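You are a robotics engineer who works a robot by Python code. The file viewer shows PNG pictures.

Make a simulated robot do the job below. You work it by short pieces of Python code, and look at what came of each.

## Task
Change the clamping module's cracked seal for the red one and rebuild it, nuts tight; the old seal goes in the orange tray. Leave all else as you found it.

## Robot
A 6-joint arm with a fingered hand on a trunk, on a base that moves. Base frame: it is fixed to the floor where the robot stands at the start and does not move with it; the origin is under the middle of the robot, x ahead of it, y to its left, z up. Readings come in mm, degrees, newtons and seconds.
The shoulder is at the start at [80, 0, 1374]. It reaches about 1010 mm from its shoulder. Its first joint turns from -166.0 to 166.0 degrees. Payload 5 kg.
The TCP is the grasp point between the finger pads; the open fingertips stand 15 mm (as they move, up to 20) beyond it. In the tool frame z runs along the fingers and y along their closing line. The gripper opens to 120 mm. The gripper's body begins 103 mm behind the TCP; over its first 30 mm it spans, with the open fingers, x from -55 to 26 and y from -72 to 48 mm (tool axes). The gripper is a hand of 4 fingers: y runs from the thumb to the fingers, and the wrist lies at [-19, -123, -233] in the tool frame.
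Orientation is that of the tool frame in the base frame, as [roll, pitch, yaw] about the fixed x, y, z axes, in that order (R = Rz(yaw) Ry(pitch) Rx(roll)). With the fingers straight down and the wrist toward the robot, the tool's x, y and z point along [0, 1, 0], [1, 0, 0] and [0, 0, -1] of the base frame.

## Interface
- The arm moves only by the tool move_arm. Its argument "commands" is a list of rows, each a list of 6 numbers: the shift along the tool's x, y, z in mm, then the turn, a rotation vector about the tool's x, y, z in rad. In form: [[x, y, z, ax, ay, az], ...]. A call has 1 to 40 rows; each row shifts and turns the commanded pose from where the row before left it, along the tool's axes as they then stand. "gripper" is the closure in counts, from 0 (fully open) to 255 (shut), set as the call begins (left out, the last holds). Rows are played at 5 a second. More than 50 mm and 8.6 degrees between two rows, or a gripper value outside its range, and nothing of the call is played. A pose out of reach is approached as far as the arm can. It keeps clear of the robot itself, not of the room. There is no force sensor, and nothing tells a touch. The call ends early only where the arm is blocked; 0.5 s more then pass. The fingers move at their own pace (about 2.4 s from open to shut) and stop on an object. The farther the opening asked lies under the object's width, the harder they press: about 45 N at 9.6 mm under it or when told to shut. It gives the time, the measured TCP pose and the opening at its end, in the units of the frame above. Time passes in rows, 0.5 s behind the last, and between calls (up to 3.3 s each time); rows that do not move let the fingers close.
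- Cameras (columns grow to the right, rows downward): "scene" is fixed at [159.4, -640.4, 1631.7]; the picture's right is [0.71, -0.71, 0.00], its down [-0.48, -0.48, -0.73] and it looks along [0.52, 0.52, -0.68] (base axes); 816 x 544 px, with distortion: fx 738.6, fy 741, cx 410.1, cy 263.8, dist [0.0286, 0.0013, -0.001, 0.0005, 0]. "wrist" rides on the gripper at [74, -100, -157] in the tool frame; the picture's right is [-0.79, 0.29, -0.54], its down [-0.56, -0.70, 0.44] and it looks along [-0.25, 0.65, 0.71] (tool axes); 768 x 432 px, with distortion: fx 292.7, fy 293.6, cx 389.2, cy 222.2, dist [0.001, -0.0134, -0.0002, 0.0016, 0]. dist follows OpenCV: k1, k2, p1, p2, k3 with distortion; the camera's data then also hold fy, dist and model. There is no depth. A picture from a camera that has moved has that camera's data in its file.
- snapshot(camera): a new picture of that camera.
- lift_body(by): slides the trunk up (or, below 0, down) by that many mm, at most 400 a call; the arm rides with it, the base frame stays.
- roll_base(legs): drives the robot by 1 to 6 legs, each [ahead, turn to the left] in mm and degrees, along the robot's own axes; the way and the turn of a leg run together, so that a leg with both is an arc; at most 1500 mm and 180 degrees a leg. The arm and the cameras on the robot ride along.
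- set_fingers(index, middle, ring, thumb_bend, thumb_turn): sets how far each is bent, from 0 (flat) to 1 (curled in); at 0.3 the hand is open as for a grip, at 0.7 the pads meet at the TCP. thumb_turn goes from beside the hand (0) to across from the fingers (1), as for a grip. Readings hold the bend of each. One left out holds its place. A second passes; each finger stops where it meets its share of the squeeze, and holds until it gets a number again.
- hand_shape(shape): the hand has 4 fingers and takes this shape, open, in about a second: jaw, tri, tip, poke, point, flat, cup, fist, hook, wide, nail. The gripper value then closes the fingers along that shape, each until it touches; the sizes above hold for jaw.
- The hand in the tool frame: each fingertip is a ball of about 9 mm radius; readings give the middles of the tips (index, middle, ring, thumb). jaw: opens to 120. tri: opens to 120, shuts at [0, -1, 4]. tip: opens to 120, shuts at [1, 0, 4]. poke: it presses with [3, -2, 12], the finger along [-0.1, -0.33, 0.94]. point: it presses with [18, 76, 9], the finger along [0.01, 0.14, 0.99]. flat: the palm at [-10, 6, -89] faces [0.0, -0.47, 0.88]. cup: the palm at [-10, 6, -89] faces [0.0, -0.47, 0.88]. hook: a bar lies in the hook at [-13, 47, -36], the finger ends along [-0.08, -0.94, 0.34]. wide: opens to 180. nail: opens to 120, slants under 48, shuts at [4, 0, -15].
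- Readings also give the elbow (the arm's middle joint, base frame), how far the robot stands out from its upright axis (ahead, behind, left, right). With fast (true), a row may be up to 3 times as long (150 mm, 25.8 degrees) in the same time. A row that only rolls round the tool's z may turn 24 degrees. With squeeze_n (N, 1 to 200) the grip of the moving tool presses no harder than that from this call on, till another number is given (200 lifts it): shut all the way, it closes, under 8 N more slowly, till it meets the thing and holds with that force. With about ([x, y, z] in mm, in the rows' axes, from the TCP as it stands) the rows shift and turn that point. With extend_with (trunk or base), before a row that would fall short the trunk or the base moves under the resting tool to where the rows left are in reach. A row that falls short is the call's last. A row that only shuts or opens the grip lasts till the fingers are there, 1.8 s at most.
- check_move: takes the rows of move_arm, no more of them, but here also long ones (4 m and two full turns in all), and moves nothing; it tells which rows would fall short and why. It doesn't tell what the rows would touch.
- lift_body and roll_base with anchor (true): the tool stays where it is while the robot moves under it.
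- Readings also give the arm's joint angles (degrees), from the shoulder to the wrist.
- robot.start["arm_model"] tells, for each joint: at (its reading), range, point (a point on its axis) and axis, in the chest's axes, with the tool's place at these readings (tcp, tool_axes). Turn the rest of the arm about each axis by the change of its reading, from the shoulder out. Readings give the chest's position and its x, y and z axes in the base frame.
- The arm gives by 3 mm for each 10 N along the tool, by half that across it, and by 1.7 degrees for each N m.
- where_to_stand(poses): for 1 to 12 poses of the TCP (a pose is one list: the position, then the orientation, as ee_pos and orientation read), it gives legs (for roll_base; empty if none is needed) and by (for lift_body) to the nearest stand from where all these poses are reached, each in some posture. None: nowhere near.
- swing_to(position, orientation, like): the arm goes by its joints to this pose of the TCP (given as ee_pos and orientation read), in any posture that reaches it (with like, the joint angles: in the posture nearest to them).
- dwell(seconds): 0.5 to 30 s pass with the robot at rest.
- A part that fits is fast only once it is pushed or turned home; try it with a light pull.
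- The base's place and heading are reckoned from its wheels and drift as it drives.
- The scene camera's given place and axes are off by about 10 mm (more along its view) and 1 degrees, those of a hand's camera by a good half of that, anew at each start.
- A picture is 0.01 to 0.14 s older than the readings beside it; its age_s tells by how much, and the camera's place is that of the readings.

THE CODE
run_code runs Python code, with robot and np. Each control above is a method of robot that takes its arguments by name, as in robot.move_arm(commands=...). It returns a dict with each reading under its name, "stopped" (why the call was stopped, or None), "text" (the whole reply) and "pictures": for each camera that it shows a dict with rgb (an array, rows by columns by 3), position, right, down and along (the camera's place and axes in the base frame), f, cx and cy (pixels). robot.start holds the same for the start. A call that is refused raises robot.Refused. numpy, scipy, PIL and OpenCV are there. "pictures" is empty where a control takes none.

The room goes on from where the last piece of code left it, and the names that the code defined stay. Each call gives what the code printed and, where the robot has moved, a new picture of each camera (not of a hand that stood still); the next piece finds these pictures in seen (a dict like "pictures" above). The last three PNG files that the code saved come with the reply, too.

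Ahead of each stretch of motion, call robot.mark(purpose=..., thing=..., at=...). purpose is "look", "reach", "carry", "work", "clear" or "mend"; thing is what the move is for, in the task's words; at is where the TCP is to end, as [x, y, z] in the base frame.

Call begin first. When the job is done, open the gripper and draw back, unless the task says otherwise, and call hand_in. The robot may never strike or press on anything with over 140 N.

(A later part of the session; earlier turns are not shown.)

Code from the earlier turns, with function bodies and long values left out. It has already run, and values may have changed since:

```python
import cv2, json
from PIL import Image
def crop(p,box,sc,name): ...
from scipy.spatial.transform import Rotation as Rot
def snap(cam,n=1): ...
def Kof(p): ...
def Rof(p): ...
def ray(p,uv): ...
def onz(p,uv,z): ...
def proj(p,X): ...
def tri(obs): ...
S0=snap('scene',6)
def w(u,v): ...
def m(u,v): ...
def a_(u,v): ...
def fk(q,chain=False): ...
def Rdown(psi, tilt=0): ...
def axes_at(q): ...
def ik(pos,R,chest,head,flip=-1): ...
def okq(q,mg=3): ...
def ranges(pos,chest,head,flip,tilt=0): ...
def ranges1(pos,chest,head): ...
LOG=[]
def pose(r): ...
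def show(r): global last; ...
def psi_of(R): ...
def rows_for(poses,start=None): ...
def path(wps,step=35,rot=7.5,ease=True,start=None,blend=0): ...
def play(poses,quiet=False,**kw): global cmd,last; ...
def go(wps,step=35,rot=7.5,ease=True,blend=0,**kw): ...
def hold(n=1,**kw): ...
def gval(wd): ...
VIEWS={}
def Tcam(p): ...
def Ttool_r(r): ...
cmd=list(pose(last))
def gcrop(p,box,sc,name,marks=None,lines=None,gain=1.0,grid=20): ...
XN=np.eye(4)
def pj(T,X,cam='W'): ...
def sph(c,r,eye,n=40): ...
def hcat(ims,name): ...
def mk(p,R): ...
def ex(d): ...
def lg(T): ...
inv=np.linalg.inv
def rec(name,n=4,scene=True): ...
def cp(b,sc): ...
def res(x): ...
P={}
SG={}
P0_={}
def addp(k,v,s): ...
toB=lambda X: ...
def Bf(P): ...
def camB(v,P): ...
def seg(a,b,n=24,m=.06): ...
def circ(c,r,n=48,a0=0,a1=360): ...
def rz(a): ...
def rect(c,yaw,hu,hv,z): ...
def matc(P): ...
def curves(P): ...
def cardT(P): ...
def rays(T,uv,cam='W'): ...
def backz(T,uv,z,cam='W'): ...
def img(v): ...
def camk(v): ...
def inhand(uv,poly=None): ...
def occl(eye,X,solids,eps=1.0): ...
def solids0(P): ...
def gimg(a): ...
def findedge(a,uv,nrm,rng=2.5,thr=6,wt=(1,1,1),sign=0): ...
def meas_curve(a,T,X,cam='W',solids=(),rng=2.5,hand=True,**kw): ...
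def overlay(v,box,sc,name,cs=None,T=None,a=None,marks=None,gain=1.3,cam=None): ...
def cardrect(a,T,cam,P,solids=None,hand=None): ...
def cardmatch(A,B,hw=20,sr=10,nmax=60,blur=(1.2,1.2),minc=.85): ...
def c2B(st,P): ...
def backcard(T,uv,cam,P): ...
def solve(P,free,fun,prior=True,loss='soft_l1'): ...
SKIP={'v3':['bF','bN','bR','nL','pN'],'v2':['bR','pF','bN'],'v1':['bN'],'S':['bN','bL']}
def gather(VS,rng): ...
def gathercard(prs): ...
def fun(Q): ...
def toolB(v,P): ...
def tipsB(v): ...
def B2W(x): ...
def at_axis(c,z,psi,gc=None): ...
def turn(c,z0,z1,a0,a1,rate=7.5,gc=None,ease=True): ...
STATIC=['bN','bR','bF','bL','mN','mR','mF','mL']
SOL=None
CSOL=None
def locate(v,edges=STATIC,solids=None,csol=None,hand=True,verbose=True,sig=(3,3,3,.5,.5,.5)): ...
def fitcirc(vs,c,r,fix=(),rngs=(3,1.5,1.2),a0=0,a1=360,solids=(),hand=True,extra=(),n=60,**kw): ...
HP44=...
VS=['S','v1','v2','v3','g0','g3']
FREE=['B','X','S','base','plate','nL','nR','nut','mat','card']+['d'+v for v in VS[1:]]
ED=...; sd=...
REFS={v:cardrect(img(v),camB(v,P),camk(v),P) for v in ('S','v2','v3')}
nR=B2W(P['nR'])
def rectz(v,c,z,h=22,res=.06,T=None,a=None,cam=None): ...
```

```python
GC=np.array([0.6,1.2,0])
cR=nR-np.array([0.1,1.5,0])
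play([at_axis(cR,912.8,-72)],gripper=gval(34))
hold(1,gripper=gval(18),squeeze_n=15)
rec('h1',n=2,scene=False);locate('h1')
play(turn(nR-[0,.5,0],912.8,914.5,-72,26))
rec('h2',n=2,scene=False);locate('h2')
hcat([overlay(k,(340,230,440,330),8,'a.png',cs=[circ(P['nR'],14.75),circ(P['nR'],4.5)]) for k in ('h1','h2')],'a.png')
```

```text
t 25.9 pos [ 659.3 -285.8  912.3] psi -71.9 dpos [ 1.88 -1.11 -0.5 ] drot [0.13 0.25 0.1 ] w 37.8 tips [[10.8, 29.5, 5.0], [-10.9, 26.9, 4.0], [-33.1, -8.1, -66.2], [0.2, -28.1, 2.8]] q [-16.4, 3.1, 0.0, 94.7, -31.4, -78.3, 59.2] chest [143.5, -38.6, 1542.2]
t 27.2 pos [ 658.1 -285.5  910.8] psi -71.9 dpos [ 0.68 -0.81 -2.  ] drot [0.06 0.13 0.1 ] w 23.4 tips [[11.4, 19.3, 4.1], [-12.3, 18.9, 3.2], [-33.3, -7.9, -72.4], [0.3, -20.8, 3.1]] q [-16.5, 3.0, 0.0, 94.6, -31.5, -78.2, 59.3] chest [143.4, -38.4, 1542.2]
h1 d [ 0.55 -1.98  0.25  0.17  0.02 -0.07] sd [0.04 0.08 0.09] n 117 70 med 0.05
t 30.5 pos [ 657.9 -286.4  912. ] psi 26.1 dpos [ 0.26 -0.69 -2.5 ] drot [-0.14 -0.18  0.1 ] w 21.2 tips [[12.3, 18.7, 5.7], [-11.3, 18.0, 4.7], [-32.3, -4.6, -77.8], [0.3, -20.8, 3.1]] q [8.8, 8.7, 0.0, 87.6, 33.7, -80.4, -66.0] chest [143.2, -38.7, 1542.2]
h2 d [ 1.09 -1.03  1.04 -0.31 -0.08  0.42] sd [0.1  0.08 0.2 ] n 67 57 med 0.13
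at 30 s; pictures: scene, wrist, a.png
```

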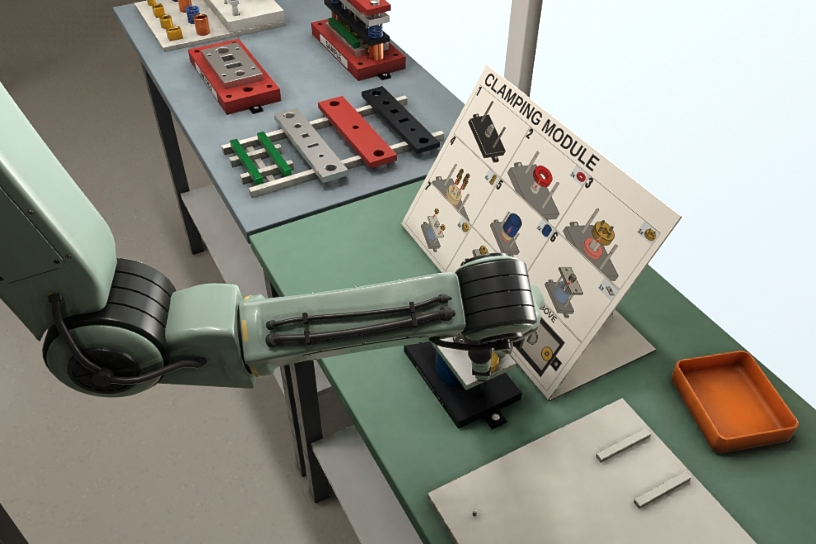

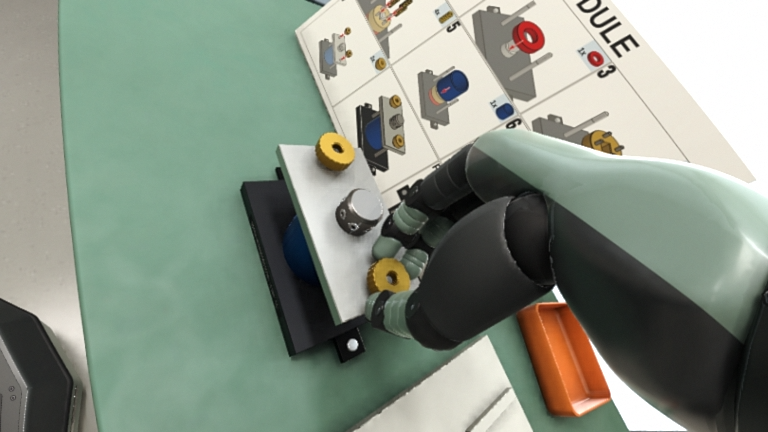

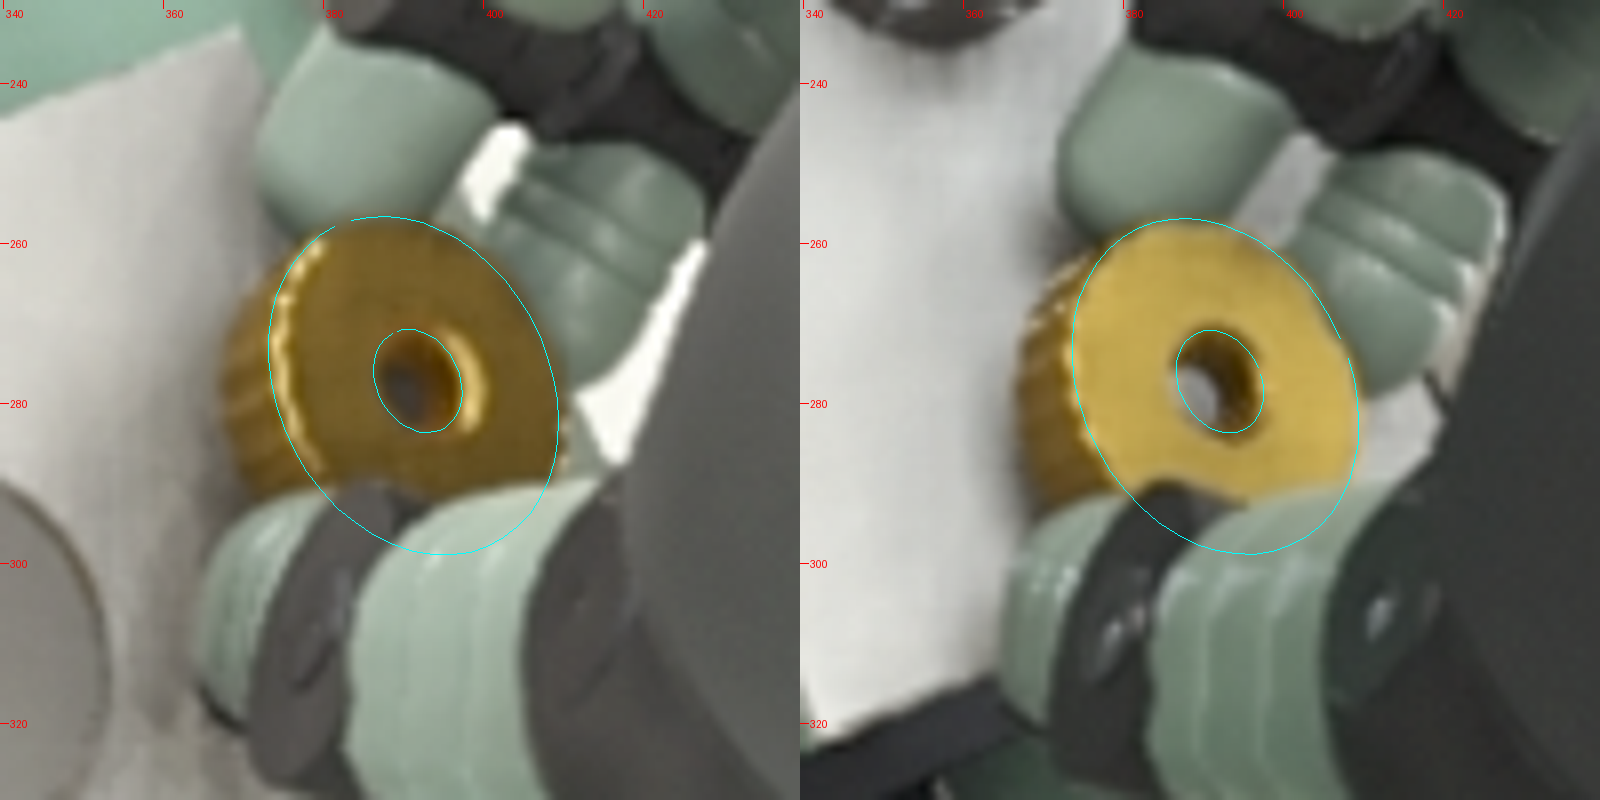

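```python
HPC=np.array([[370,240],[382,205],[405,165],[470,125],[520,118],[770,160],[770,440],[640,440],[545,300],[470,375],[400,392],[350,350],[360,296],[384,286],[414,286],[418,279],[409,277],[398,260],[394,257],[380,260],[373,259]],np.float32)
def nuth(v,key,z0,hand=HPC):
    c=fitcirc([v],[*P[key][:2],z0],14.75,fix=(0,1,3),hand=hand,rngs=(3,1.5,1.2));return c[2]
print([round(nuth(v,'nR',89),2) for v in ('h1','h2')],nuth('g3','nR',89,HP44))
Z=lambda zb: float(B2W([0,0,zb])[2])
cnt=0
def stroke(c,key,zb,a0,a1,dz=1.7,sq=15,rate=8.2,back=True,gw=18):
    global cnt
    z=Z(zb)-.3
    if back: play([(cmd[0].copy(),cmd[1].copy())]+turn(c,cmd[0][2],z,psi_of(cmd[1]),a0,rate=8.4),gripper=gval(41),quiet=True)
    cnt+=1;va='s%da'%cnt;rec(va,n=2,scene=False);locate(va,verbose=False);ha=nuth(va,key,zb,HP44)
    play([(cmd[0].copy(),cmd[1].copy())]+turn(c,z,z+dz,a0,a1,rate=rate),gripper=gval(gw),squeeze_n=sq,quiet=True)
    vb='s%db'%cnt;rec(vb,n=2,scene=False);locate(vb,verbose=False);hb=nuth(vb,key,ha+dz/2)
    print(cnt,'t',last['t'],'h before %.2f after %.2f'%(ha,hb),'da',P['d'+va],'db',P['d'+vb],'w',last['width'],last['fingertips'],last['stopped'])
    return ha,hb
cR=nR-[0,.8,0]
ha,hb=stroke(cR,'nR',89.3,-73,27)
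if hb-ha<1.2: ha,hb=stroke(cR,'nR',ha+.4,-73,27)
hcat([overlay(k,(340,230,440,330),8,'a.png',cs=[circ(P['nR'],14.75),circ(P['nR'],4.5)]) for k in ('s%da'%cnt,'s%db'%cnt)],'a.png')
```

```text
[np.float64(88.77), np.float64(88.12)] 88.77318797462138
1 t 38.7 h before 89.30 after 88.31 da [ 2.05 -1.62  0.6  -0.12  0.39  0.3 ] db [ 2.31 -2.01  1.65 -0.01  0.11  0.38] w 22.5 [[11.0, 18.7, 4.6], [-10.4, 19.7, 4.3], [-32.5, -4.5, -77.8], [-0.1, -20.2, 3.1]] None
2 t 47.0 h before 89.69 after 88.73 da [ 0.1  -1.49  1.19 -0.26  0.17  0.18] db [ 1.32 -1.07  1.82 -0.31 -0.21 -0.02] w 21.0 [[11.9, 19.1, 5.1], [-12.7, 17.4, 3.9], [-33.3, -4.7, -78.1], [-0.3, -20.9, 3.0]] None
at 47 s; pictures: scene, wrist, a.png
```

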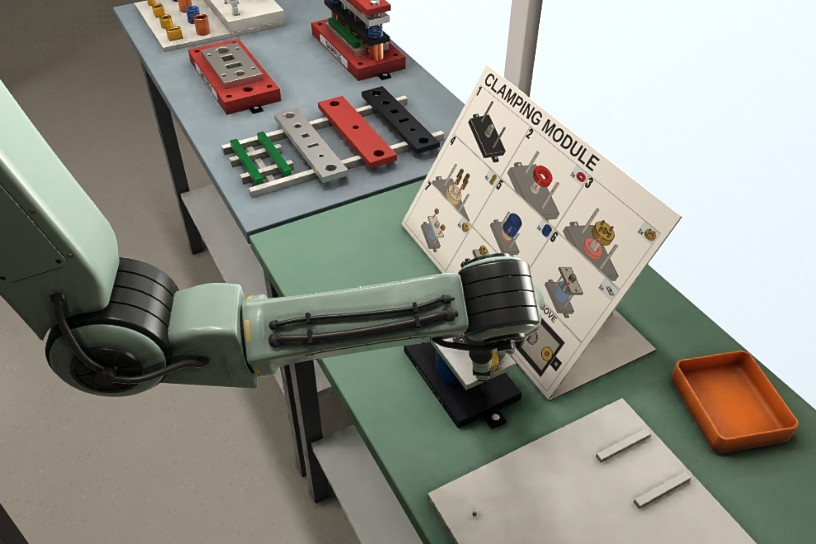

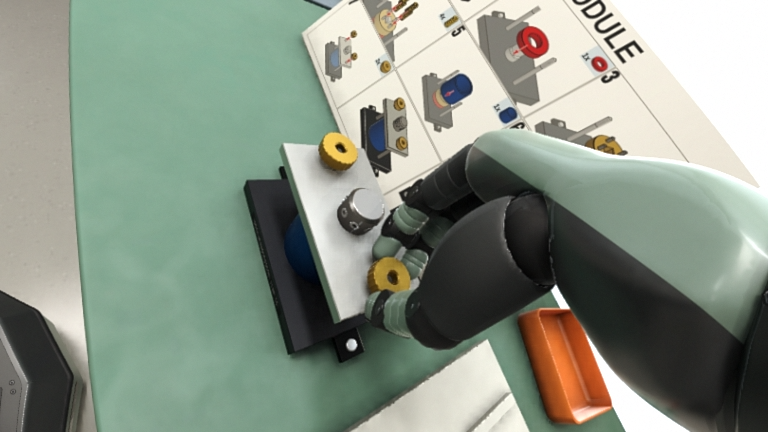

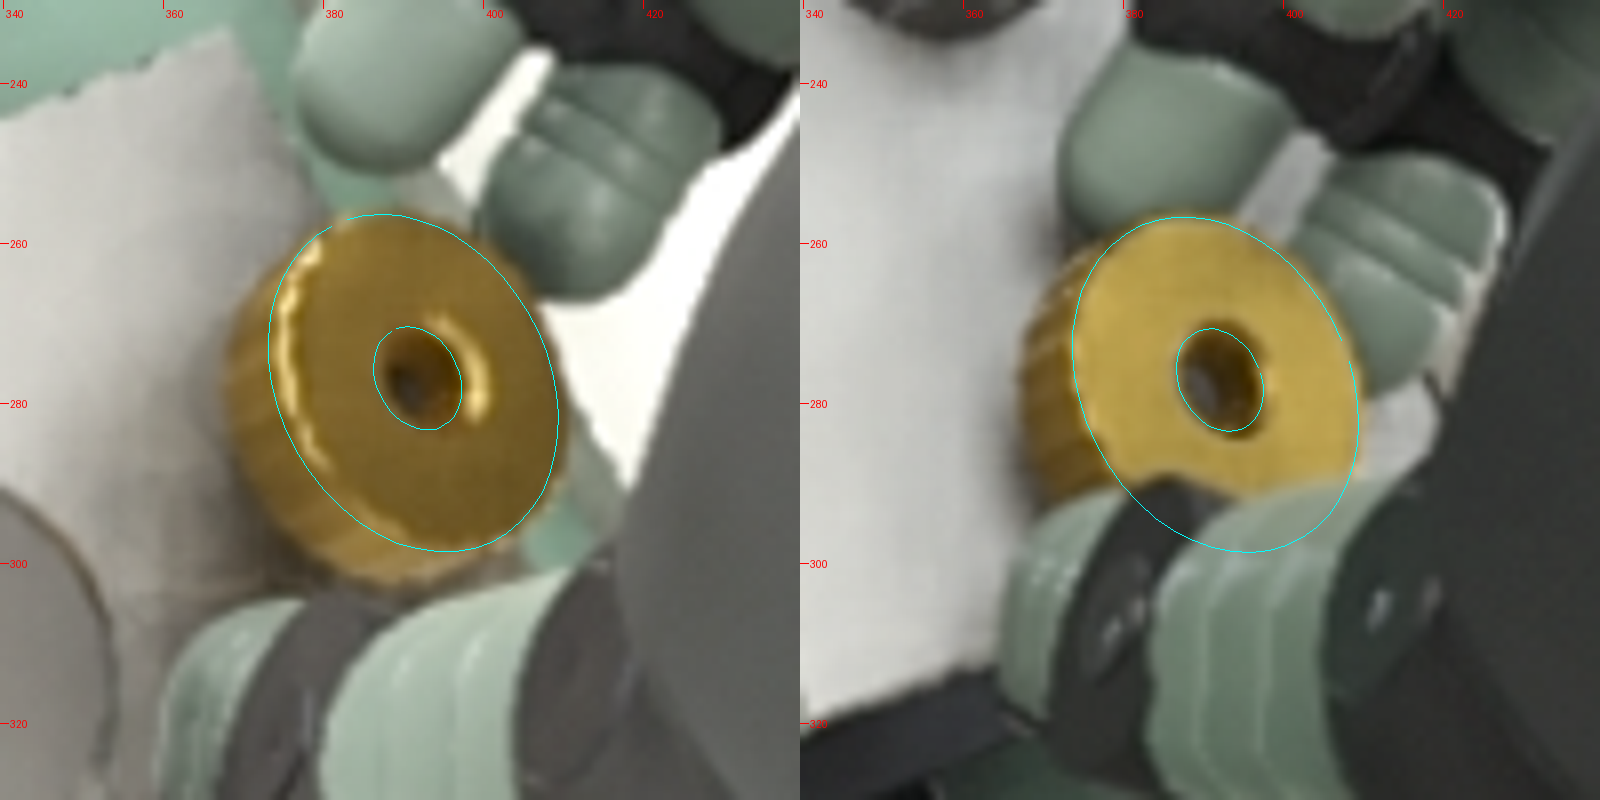

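```python
for i in range(4):
    ha,hb=stroke(cR,'nR',ha+.35,-73,28,dz=2)
    if hb-ha>-.3 or last['stopped']: break
hcat([overlay(k,(340,230,440,330),8,'a.png',cs=[circ(P['nR'],14.75),circ(P['nR'],4.5)]) for k in ('s%da'%cnt,'s%db'%cnt)],'a.png')
```

```text
3 t 55.2 h before 90.09 after 88.83 da [ 0.29 -0.72  0.95  0.02  0.15  0.2 ] db [ 0.72 -2.08  2.33 -0.02 -0.14  0.34] w 23.8 [[10.9, 20.1, 5.1], [-12.0, 19.3, 4.3], [-32.9, -5.1, -76.3], [0.5, -19.9, 2.9]] None
4 t 63.6 h before 90.53 after 89.31 da [-0.2  -1.36  0.46 -0.32  0.21 -0.08] db [ 0.88 -0.98  1.46 -0.15 -0.15  0.18] w 22.0 [[12.0, 19.1, 5.2], [-10.9, 18.8, 3.9], [-34.2, -5.7, -77.7], [1.6, -20.4, 3.1]] None
5 t 72.0 h before 90.78 after 89.65 da [ 0.   -1.58 -0.37  0.08  0.22 -0.05] db [ 0.5  -1.65  0.69 -0.23 -0.15  0.3 ] w 23.3 [[11.1, 19.9, 5.0], [-10.9, 18.9, 4.1], [-32.8, -5.1, -78.2], [0.2, -20.6, 2.5]] None
6 t 81.0 h before 90.81 after 89.84 da [-0.7  -2.01 -1.78  0.03  0.24  0.34] db [ 0.82 -1.58 -0.68 -0.2  -0.    0.14] w 21.1 [[12.3, 20.5, 5.0], [-11.2, 19.0, 5.2], [-32.4, -5.5, -78.3], [0.7, -20.0, 3.4]] None
at 81 s; pictures: scene, wrist, a.png
```

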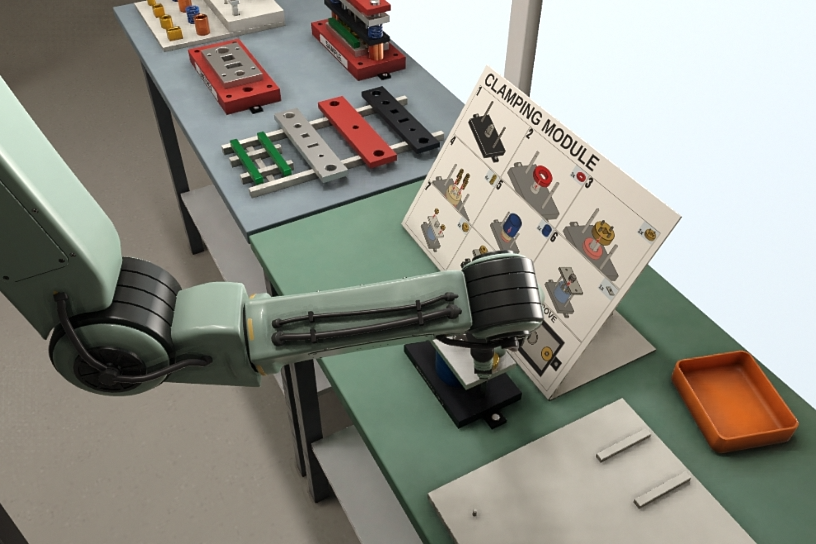

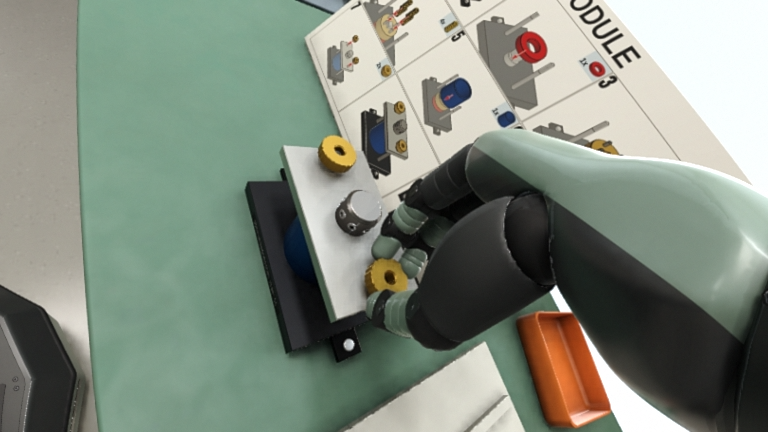

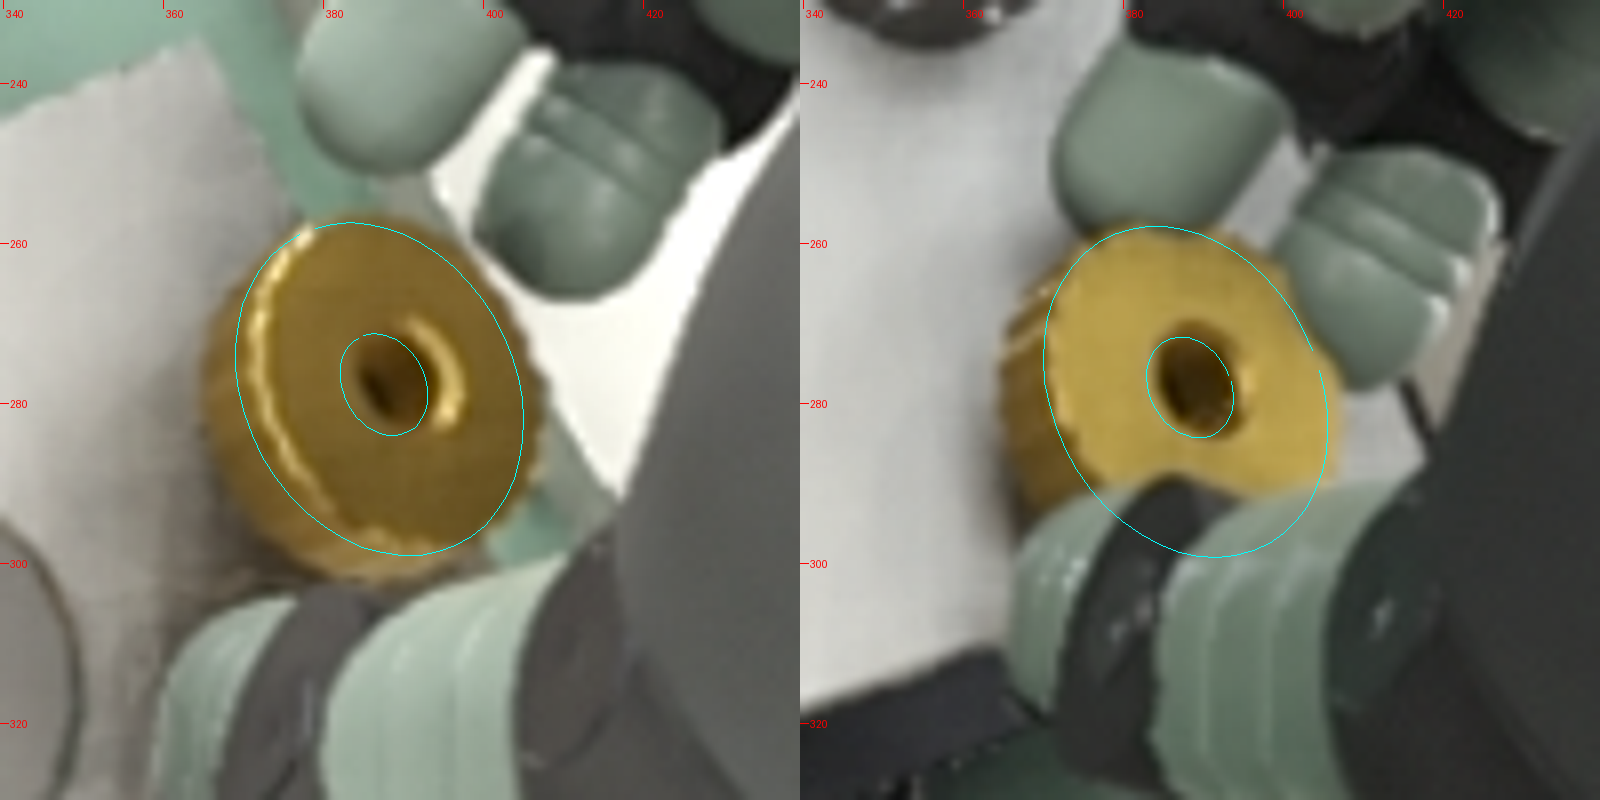

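```python
for t,cp_,cR_,p,R,wd in LOG[-16:]: print(t,p-cp_,np.degrees(Rot.from_matrix(R@cR_.T).as_rotvec()),round(psi_of(R)))
print(last['chest position'],last['robot x, y, heading'])
c=fitcirc(['v3'],[*P['nL'][:2],84.5],3,fix=(0,1),rngs=(2.5,1.5,1.2));print('stud top',c,fitcirc.info)
c2_=fitcirc(['v2'],[*P['nL'][:2],84.5],3,fix=(0,1),a0=-70,a1=70,rngs=(2.5,1.5,1.2));print('stud top',c2_,fitcirc.info)
cs=lambda k:[circ(P[k],14.75),circ(P[k]-[0,0,9],14.75),circ([*P[k][:2],73],8),circ([*P[k][:2],c[2]],c[3])]
hcat([overlay('v1',(245,85,300,135),14,'a.png',cs=cs('nR')),overlay('v1',(170,0,225,50),14,'a.png',cs=cs('nL'))],'a.png')
rec('x',n=4)
hcat([gcrop(VIEWS['x']['S'],(455,330,515,390),12,'b.png',gain=1.5),gcrop(S0,(455,330,515,390),12,'b.png',gain=1.5)],'b.png')
R3=cardrect(img('g3'),camB('g3',P),'W',P)[0][::-1]
Image.fromarray(np.clip(R3,0,255).astype(np.uint8)).resize((1700,1200),Image.BICUBIC).save('c.png')
```

```text
25.3 [ 1.21 -1.39 -1.1 ] [ 0.16  0.16 -0.1 ] -72
25.9 [ 1.88 -1.11 -0.5 ] [0.13 0.25 0.1 ] -72
27.2 [ 0.68 -0.81 -2.  ] [0.06 0.13 0.1 ] -72
30.5 [ 0.26 -0.69 -2.5 ] [-0.14 -0.18  0.1 ] 26
34.7 [ 2.36 -0.23 -0.64] [-0.04 -0.22 -0.4 ] -73
38.7 [-0.86 -0.37 -2.04] [0.04 0.13 0.  ] 27
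43.0 [ 0.46 -1.53 -1.33] [-0.38 -0.12 -0.1 ] -73
47.0 [-0.26 -0.77 -2.43] [-0.09 -0.27  0.3 ] 27
51.2 [ 1.56 -0.93 -1.78] [-0.12  0.07 -0.2 ] -73
55.2 [-0.38 -1.26 -2.38] [-0.18  0.13 -0.1 ] 28
59.6 [ 0.16 -1.63  0.32] [-0.38 -0.12  0.1 ] -73
63.6 [ 0.62 -1.96 -2.08] [-0.22 -0.01 -0.1 ] 28
68.0 [-0.44 -1.93  0.28] [0.1  0.03 0.1 ] -73
72.0 [ 0.12 -1.36 -1.12] [-0.13 -0.18 -0.1 ] 28
76.4 [ 0.16 -1.33  1.43] [-0.07 -0.12 -0.2 ] -73
81.0 [-0.68 -1.36 -0.37] [ 0.05 -0.09 -0.  ] 28
[143.1, -39.5, 1542.8] [143.2, -40.6, -30.2]
stud top [ 1.01 53.6  83.35  2.77] (37, 0.36, array([0.  , 0.  , 0.43, 0.04]))
stud top [ 1.01 53.6  84.55  2.64] (60, 0.03, array([0.  , 0.  , 0.09, 0.04]))
at 81 s; pictures: a.png, b.png, c.png
```

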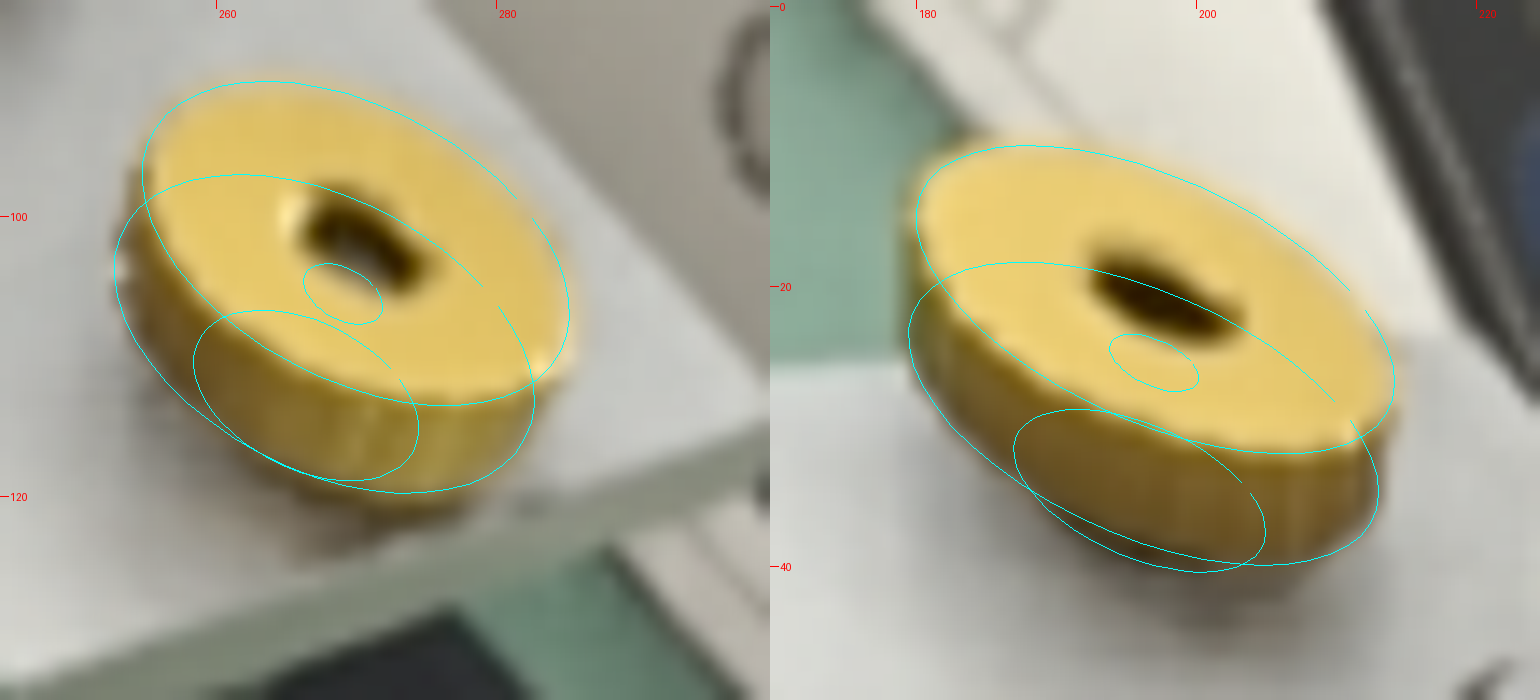

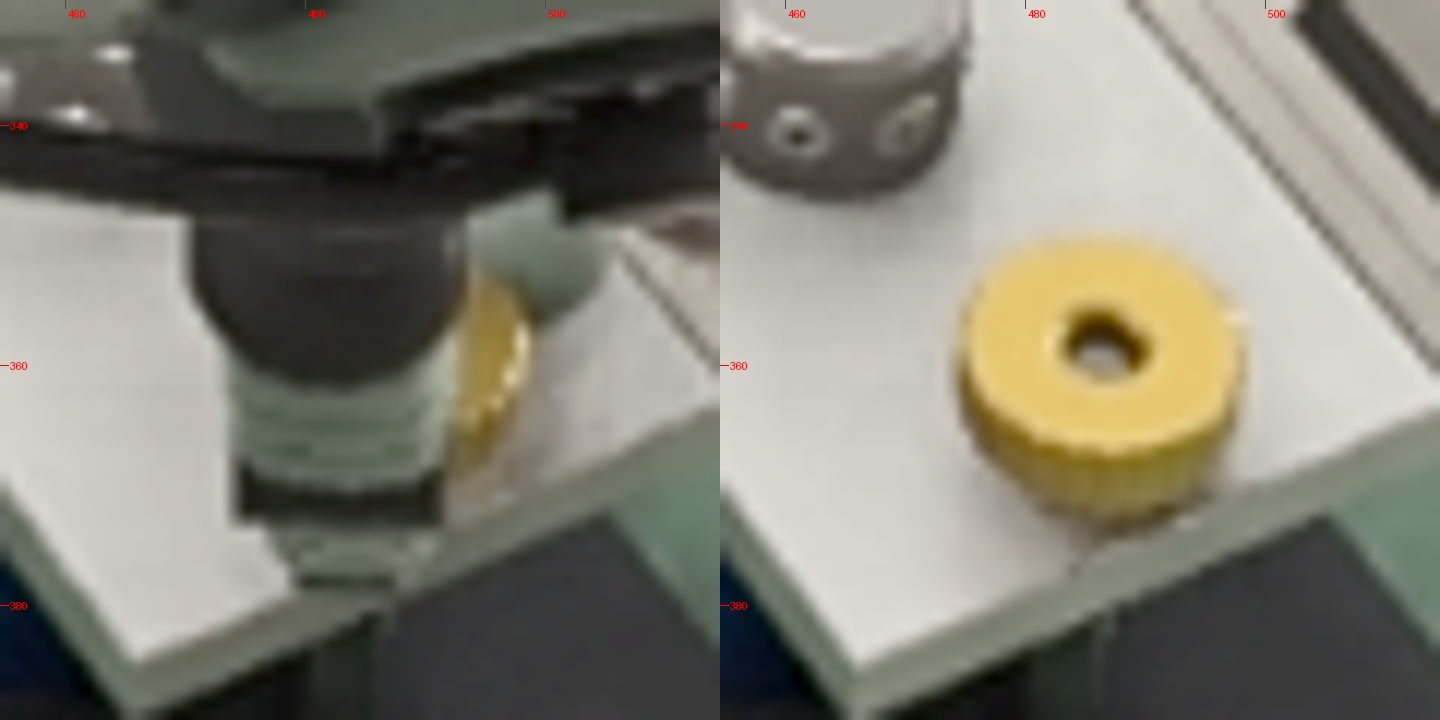

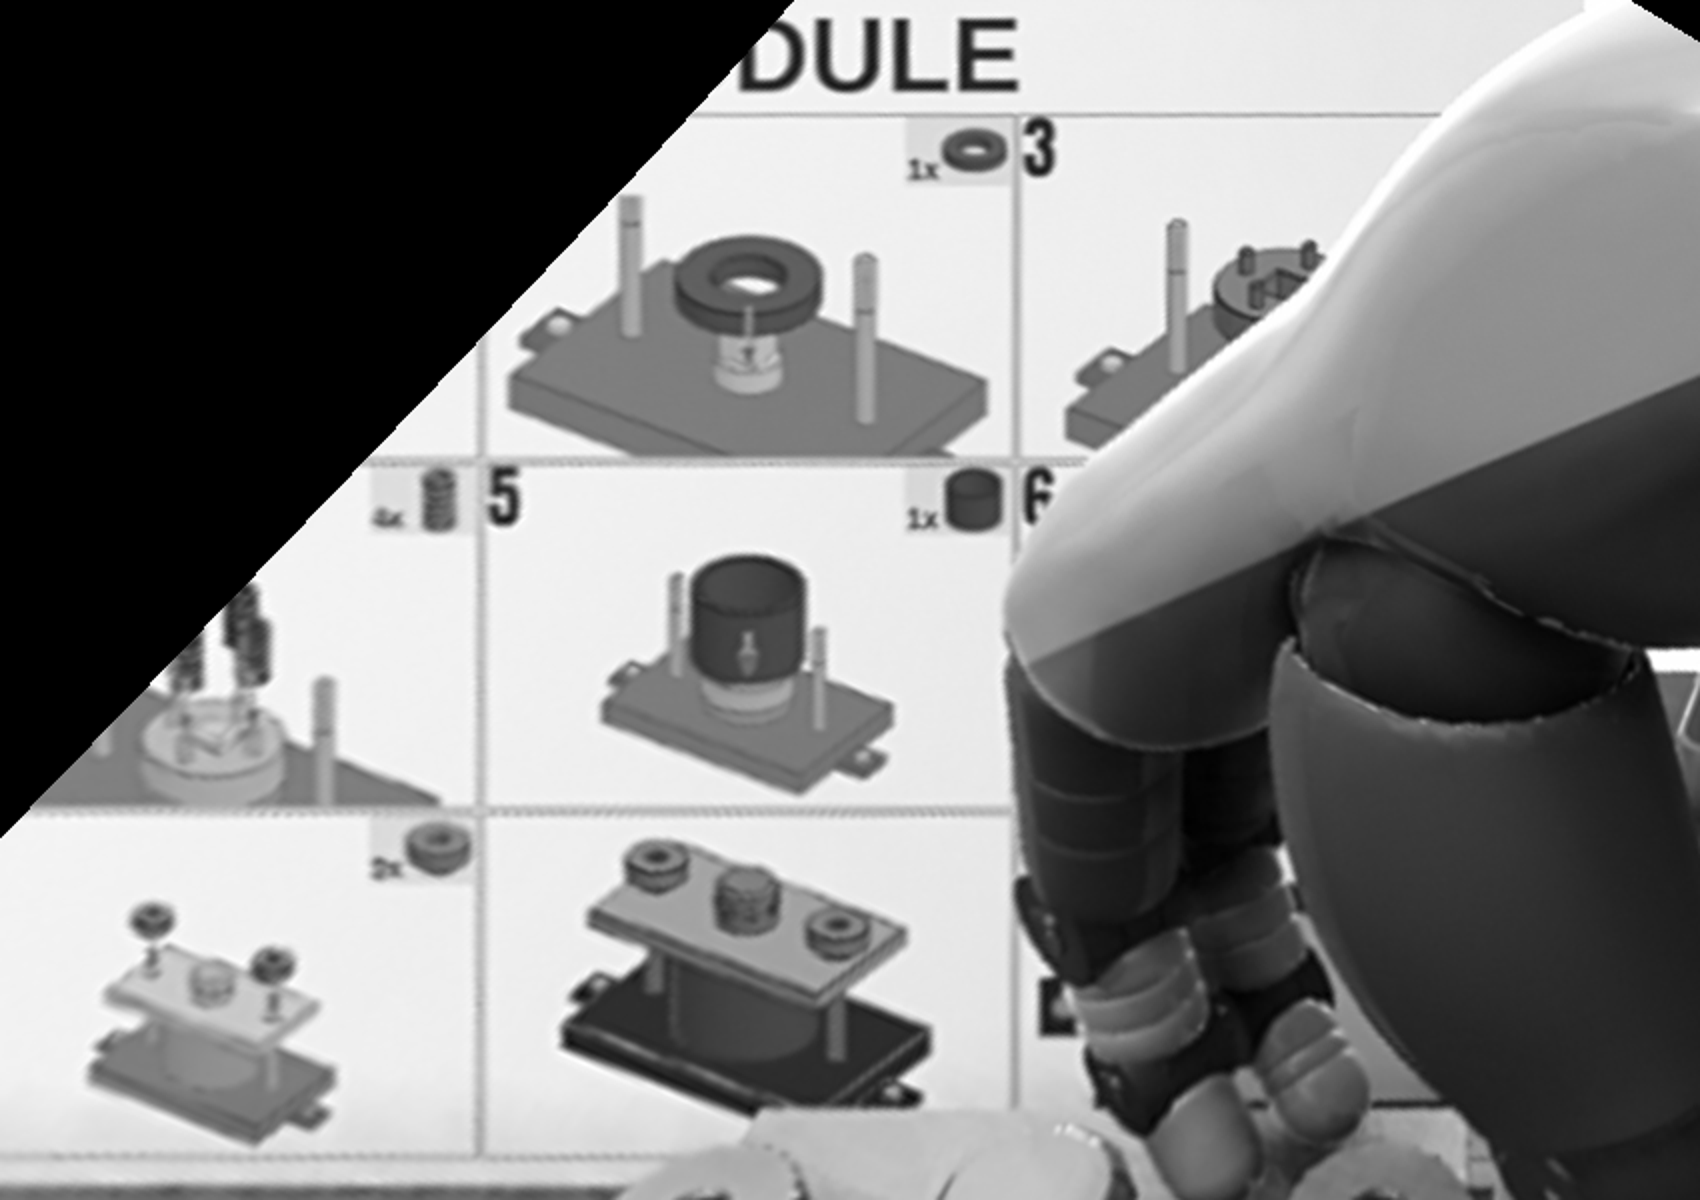

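```python
DEV=np.zeros(3)
def devw(v):  # real TCP minus commanded, in the base frame
    T=VIEWS[v]['T'];return T[:3,:3]@P['d'+v][:3]
def stroke(c,key,zb,a0,a1,dz=2,sq=15,rate=8.4,back=True,gw=18,dev=None):
    global cnt,DEV
    z=Z(zb)-.6-DEV[2];c=np.array(c)-DEV*[1,1,0]
    if back: play([(cmd[0].copy(),cmd[1].copy())]+turn(c,cmd[0][2],z,psi_of(cmd[1]),a0,rate=8.4),gripper=gval(41),quiet=True)
    cnt+=1;va='s%da'%cnt;rec(va,n=2,scene=False);locate(va,verbose=False);ha=nuth(va,key,zb,HP44)
    DEV=.4*DEV+.6*devw(va)
    z=cmd[0][2]
    play([(cmd[0].copy(),cmd[1].copy())]+turn(c,z,z+dz,a0,a1,rate=rate),gripper=gval(gw),squeeze_n=sq,quiet=True)
    vb='s%db'%cnt;rec(vb,n=2,scene=False);locate(vb,verbose=False);hb=nuth(vb,key,ha+dz/2)
    print(cnt,'t',last['t'],'h before %.2f after %.2f'%(ha,hb),'deva',devw(va),'devb',devw(vb),P['d'+vb][3:],'w',last['width'],last['stopped'])
    return ha,hb
DEV=np.array([0,.8,1.0])
for i in range(4):
    ha,hb=stroke(nR,'nR',ha+.4,-73,28,dz=2.5)
    if hb-ha>-.3 or last['stopped']: break
hcat([overlay(k,(340,230,440,330),8,'a.png',cs=[circ(P['nR'],14.75),circ(P['nR'],4.5)]) for k in ('s%da'%cnt,'s%db'%cnt)],'a.png')
```

```text
7 t 90.3 h before 91.45 after 90.44 deva [-1.93  1.44  1.16] devb [-1.72 -0.67  0.21] [-0.01  0.15  0.04] w 20.4 None
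8 t 99.0 h before 91.83 after 90.59 deva [-1.5   1.1   1.77] devb [-3.48 -0.01  0.54] [0.08 0.14 0.19] w 20.9 None
9 t 107.5 h before 92.24 after 91.01 deva [-2.29  1.42  2.17] devb [-2.88 -0.18 -0.12] [-0.39  0.1   0.15] w 21.7 None
10 t 116.0 h before 92.35 after 91.28 deva [-2.76  0.55  1.74] devb [-3.31  0.28  0.53] [-0.4  -0.13  0.06] w 20.6 None
at 116 s; pictures: scene, wrist, a.png
```

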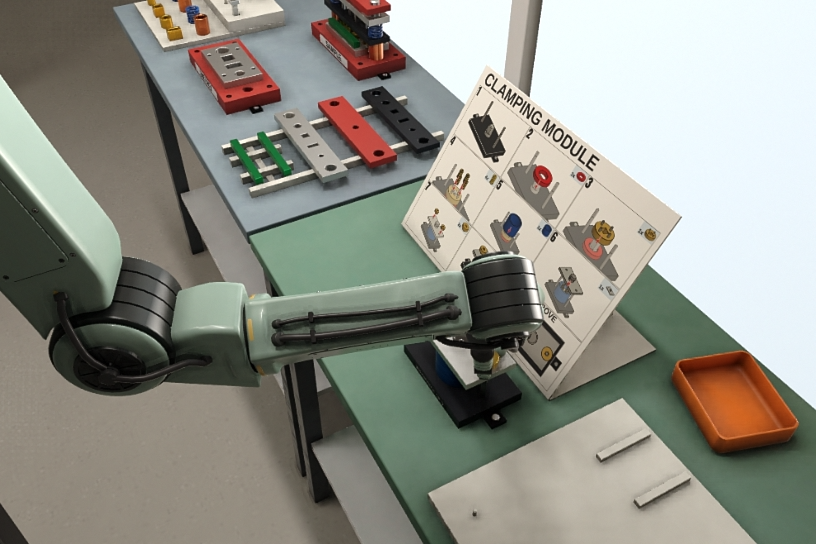

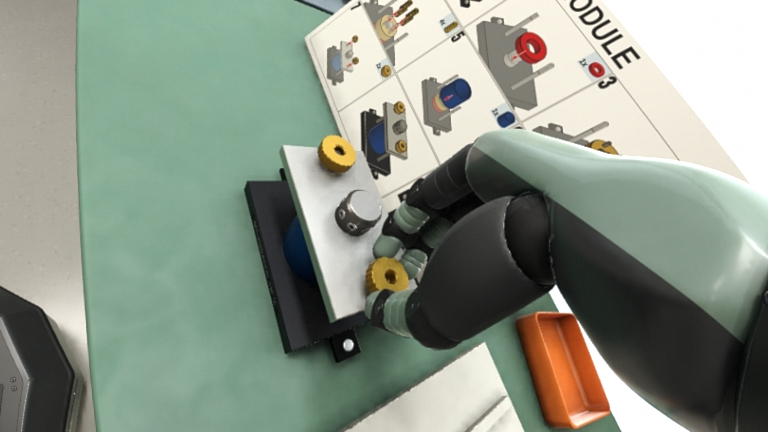

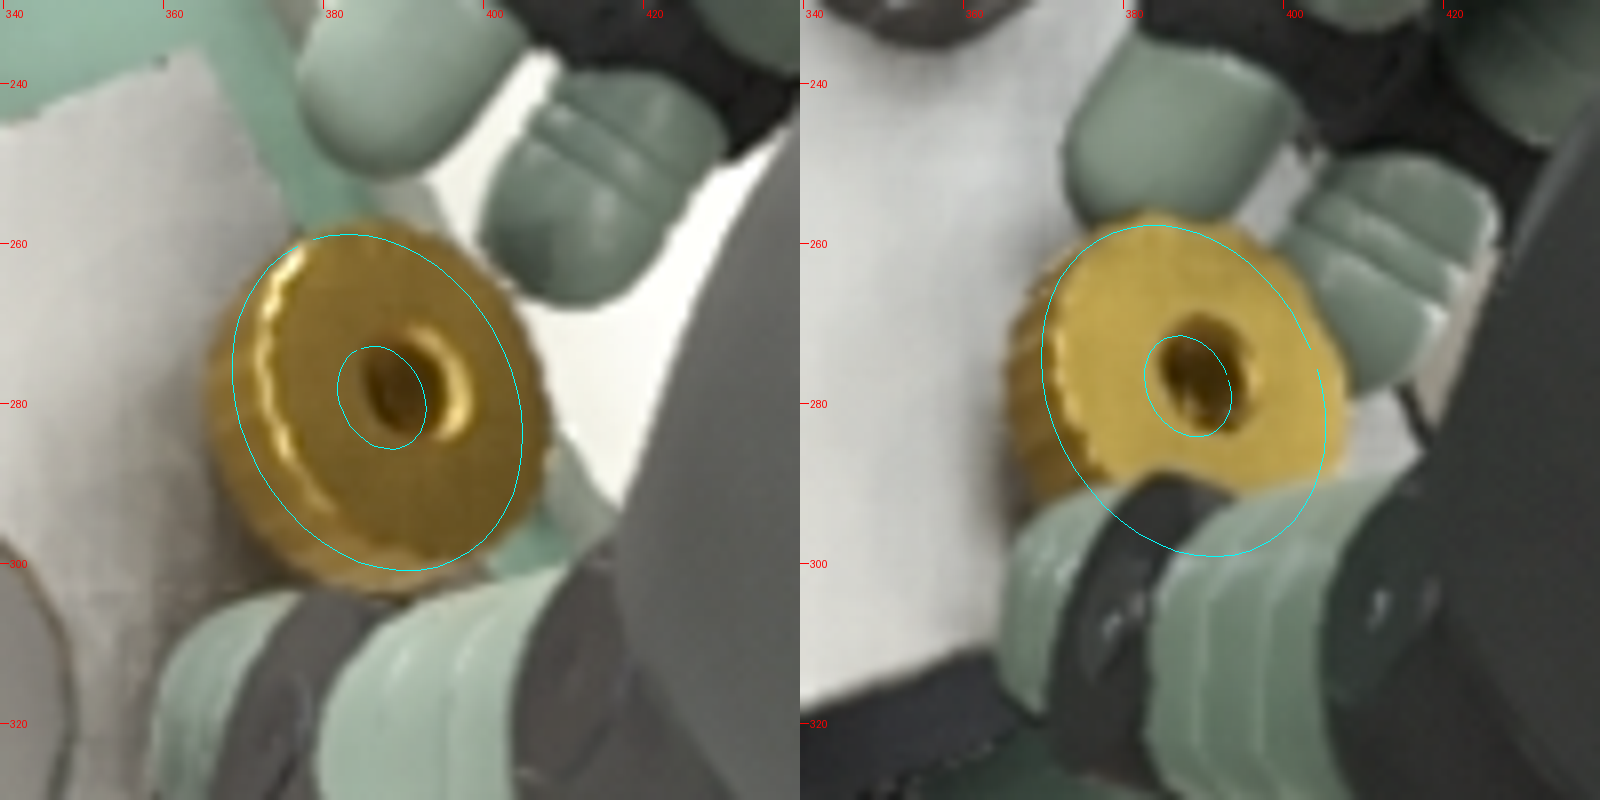

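```python
def platecurves(Q):
    T=ex(Q['pl']);q=rect((0,0),0,P['plate'][3],P['plate'][4],0)@T[:3,:3].T+T[:3,3]
    return {s:seg(q[i],q[(i+1)%4],30) for i,s in enumerate('NRFL')}
def fitplate(vs,x0,sig=(3,3,5,2,2,2),so=None,hand=True,rngs=(3,2,1.5)):
    Q={'pl':np.array(x0,float)};P0_['pl']=Q['pl'].copy();SG['pl']=np.array(sig,float)
    vs=[(img(v),camB(v,P),camk(v),e) if isinstance(v,str) else (*v,e) for v,e in vs]
    for rng in rngs:
        cs=platecurves(Q);z=Q['pl'][2]
        s_=so if so is not None else [('c',P['nL'],17,z+1,z+20),('c',P['nR'],17,z+1,z+22),('c',Q['pl'][:2],17,z+1,z+23)]
        E=[(T,cam,k,*meas_curve(a,T,cs[k],cam,s_,rng,hand)) for a,T,cam,e in vs for k in e]
        def f(Q):
            cs=platecurves(Q);return [((pj(T,cs[k][i],cam)-q)*n).sum(1)/.35 for T,cam,k,i,q,n in E if len(i)]
        sd,s=solve(Q,['pl'],f)
    fitplate.info=([(e[2],len(e[3])) for e in E],round(float(np.median(abs(s.fun))*.35),2),sd['pl'])
    return Q['pl']
pl0=[*P['plate'][:2],P['plate'][5],0,0,P['plate'][2]]
for a,b in (('g0','g3'),('s4a','s4b'),('s10a','s10b')):
    print(a,fitplate([(a,'FLR'),(b,'NLRF')],pl0),fitplate.info)
PL0=fitplate([('S','NRFL'),('v1','NRFL'),('v2','NRL'),('v3','FLR')],pl0);print(PL0,fitplate.info)
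```

```text
g0 [ 0.11 -0.28 73.22 -0.11 -0.19 -0.18] ([('F', 30), ('L', 13), ('R', 5), ('N', 30), ('L', 11), ('R', 1), ('F', 11)], 0.11, array([0.05, 0.04, 0.1 , 0.11, 0.11, 0.06]))
s4a [ 0.06  0.05 72.63  0.51 -0.91 -0.13] ([('F', 30), ('L', 12), ('R', 2), ('N', 30), ('L', 11), ('R', 5), ('F', 10)], 0.18, array([0.06, 0.04, 0.14, 0.13, 0.14, 0.06]))
s10a [ 0.05  0.25 72.76  0.37 -1.19 -0.12] ([('F', 30), ('L', 11), ('R', 6), ('N', 30), ('L', 11), ('R', 6), ('F', 10)], 0.18, array([0.05, 0.04, 0.11, 0.1 , 0.14, 0.06]))
[ 0.19 -0.28 72.92  0.   -0.05 -0.15] ([('N', 30), ('R', 22), ('F', 30), ('L', 13), ('N', 30), ('R', 23), ('F', 20), ('L', 10), ('N', 30), ('R', 15), ('L', 13), ('F', 30), ('L', 16), ('R', 6)], 0.13, array([0.04, 0.03, 0.06, 0.06, 0.08, 0.04]))
at 116 s; pictures: none, as the robot has not moved
```

```python
for i in range(6):
    ha,hb=stroke(nR,'nR',ha+.4,-74,29,dz=2.5)
    if hb-ha>-.3 or last['stopped']: break
hcat([overlay(k,(340,230,440,330),8,'a.png',cs=[circ(P['nR'],14.75),circ(P['nR'],4.5)]) for k in ('s%da'%cnt,'s%db'%cnt)],'a.png')
```

```text
11 t 125.0 h before 92.81 after 91.74 deva [-2.91  0.78  2.2 ] devb [-3.63 -0.71  0.77] [-0.22  0.16  0.42] w 21.3 None
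12 t 134.0 h before 93.62 after 92.13 deva [-3.08  1.51  1.2 ] devb [-4.47 -0.17 -0.39] [-0.18 -0.15  0.35] w 22.4 None
13 t 142.3 h before 93.78 after 94.12 deva [-3.32  0.29  1.83] devb [-4.33 -0.12  1.25] [-0.11 -0.2   0.31] w 21.2 None
at 142 s; pictures: scene, wrist, a.png
```

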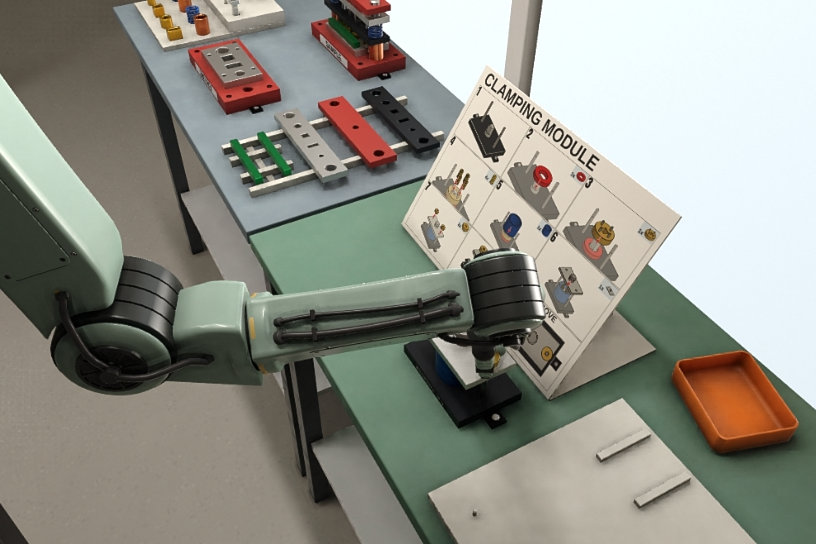

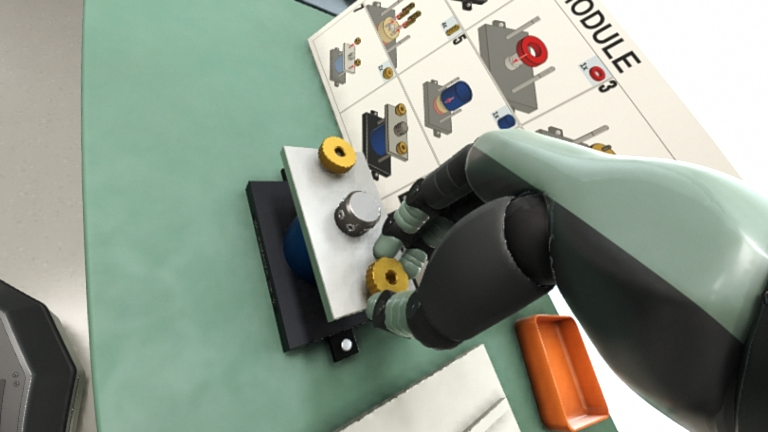

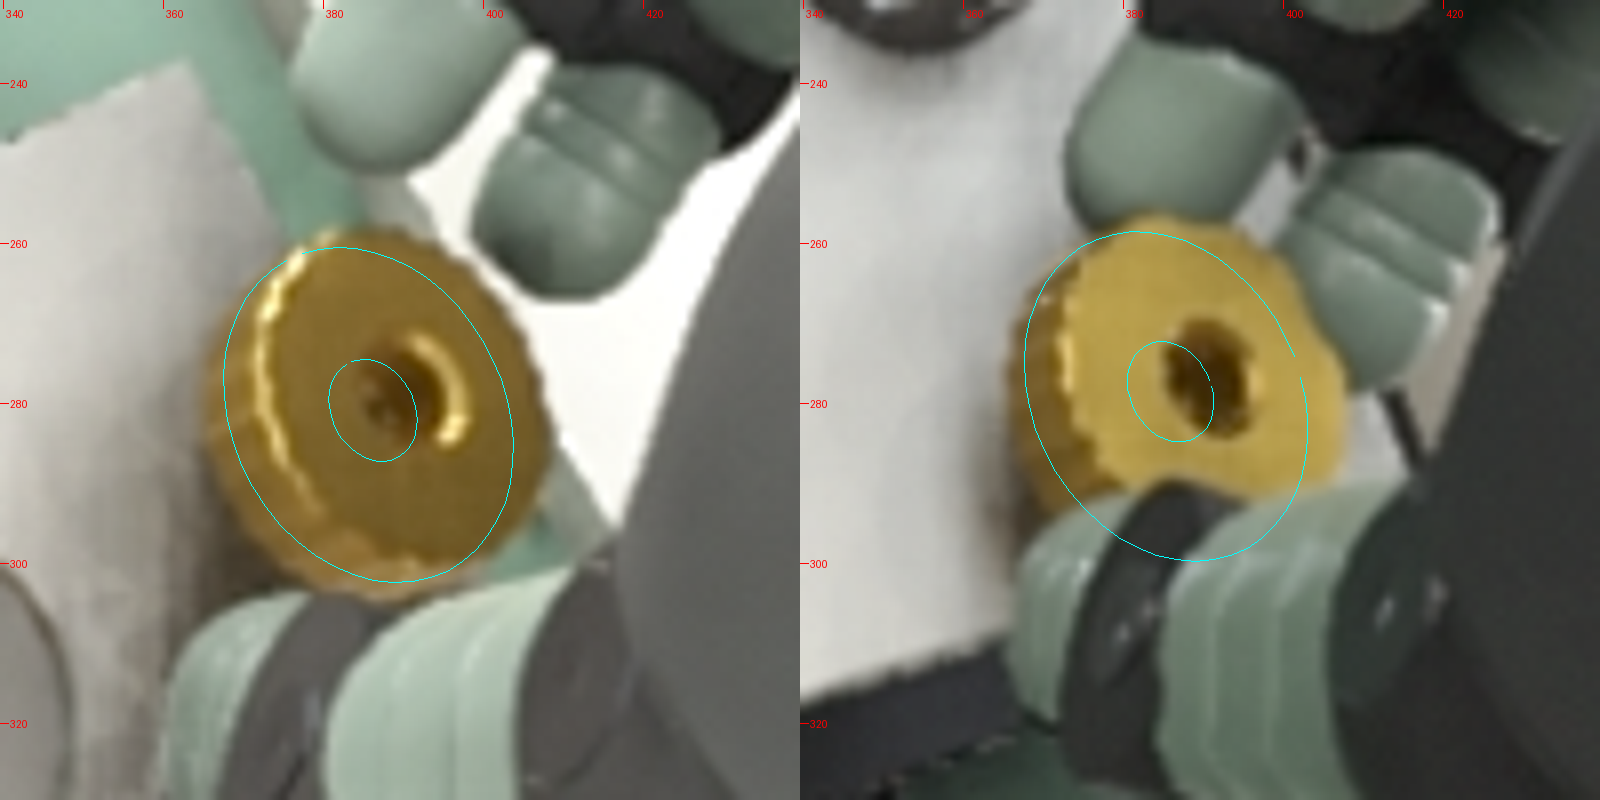

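```python
robot.mark(purpose='carry',thing='right nut',at=[float(x) for x in B2W([-55,-215,24])])
go([(cmd[0]+[0,0,16],cmd[1])],step=4)
rec('n1');locate('n1');print(nuth('n1','nR',110))
hcat([overlay(k,(340,230,440,330),8,'a.png',cs=[circ(P['nR'],14.75),circ([*P['nR'][:2],84.5],4)]) for k in ('s13b','n1')],'a.png')
```

```text
t 143.8 pos [ 657.7 -289.4  937. ] psi 28.8 dpos [-2.93 -2.92  2.38] drot [ 0.04  0.14 -0.2 ] w 22.8 tips [[11.3, 19.2, 5.2], [-11.8, 18.6, 3.6], [-33.3, -5.4, -77.0], [-1.0, -21.4, 2.7]] q [9.1, 10.1, 0.0, 89.8, 33.8, -85.3, -66.4] chest [141.8, -38.5, 1542.7]
n1 d [ 0.94 -4.67 -1.56  0.13  0.06  0.44] sd [0.12 0.09 0.21] n 64 55 med 0.11
111.08039851467365
at 144 s; pictures: scene, wrist, a.png
```

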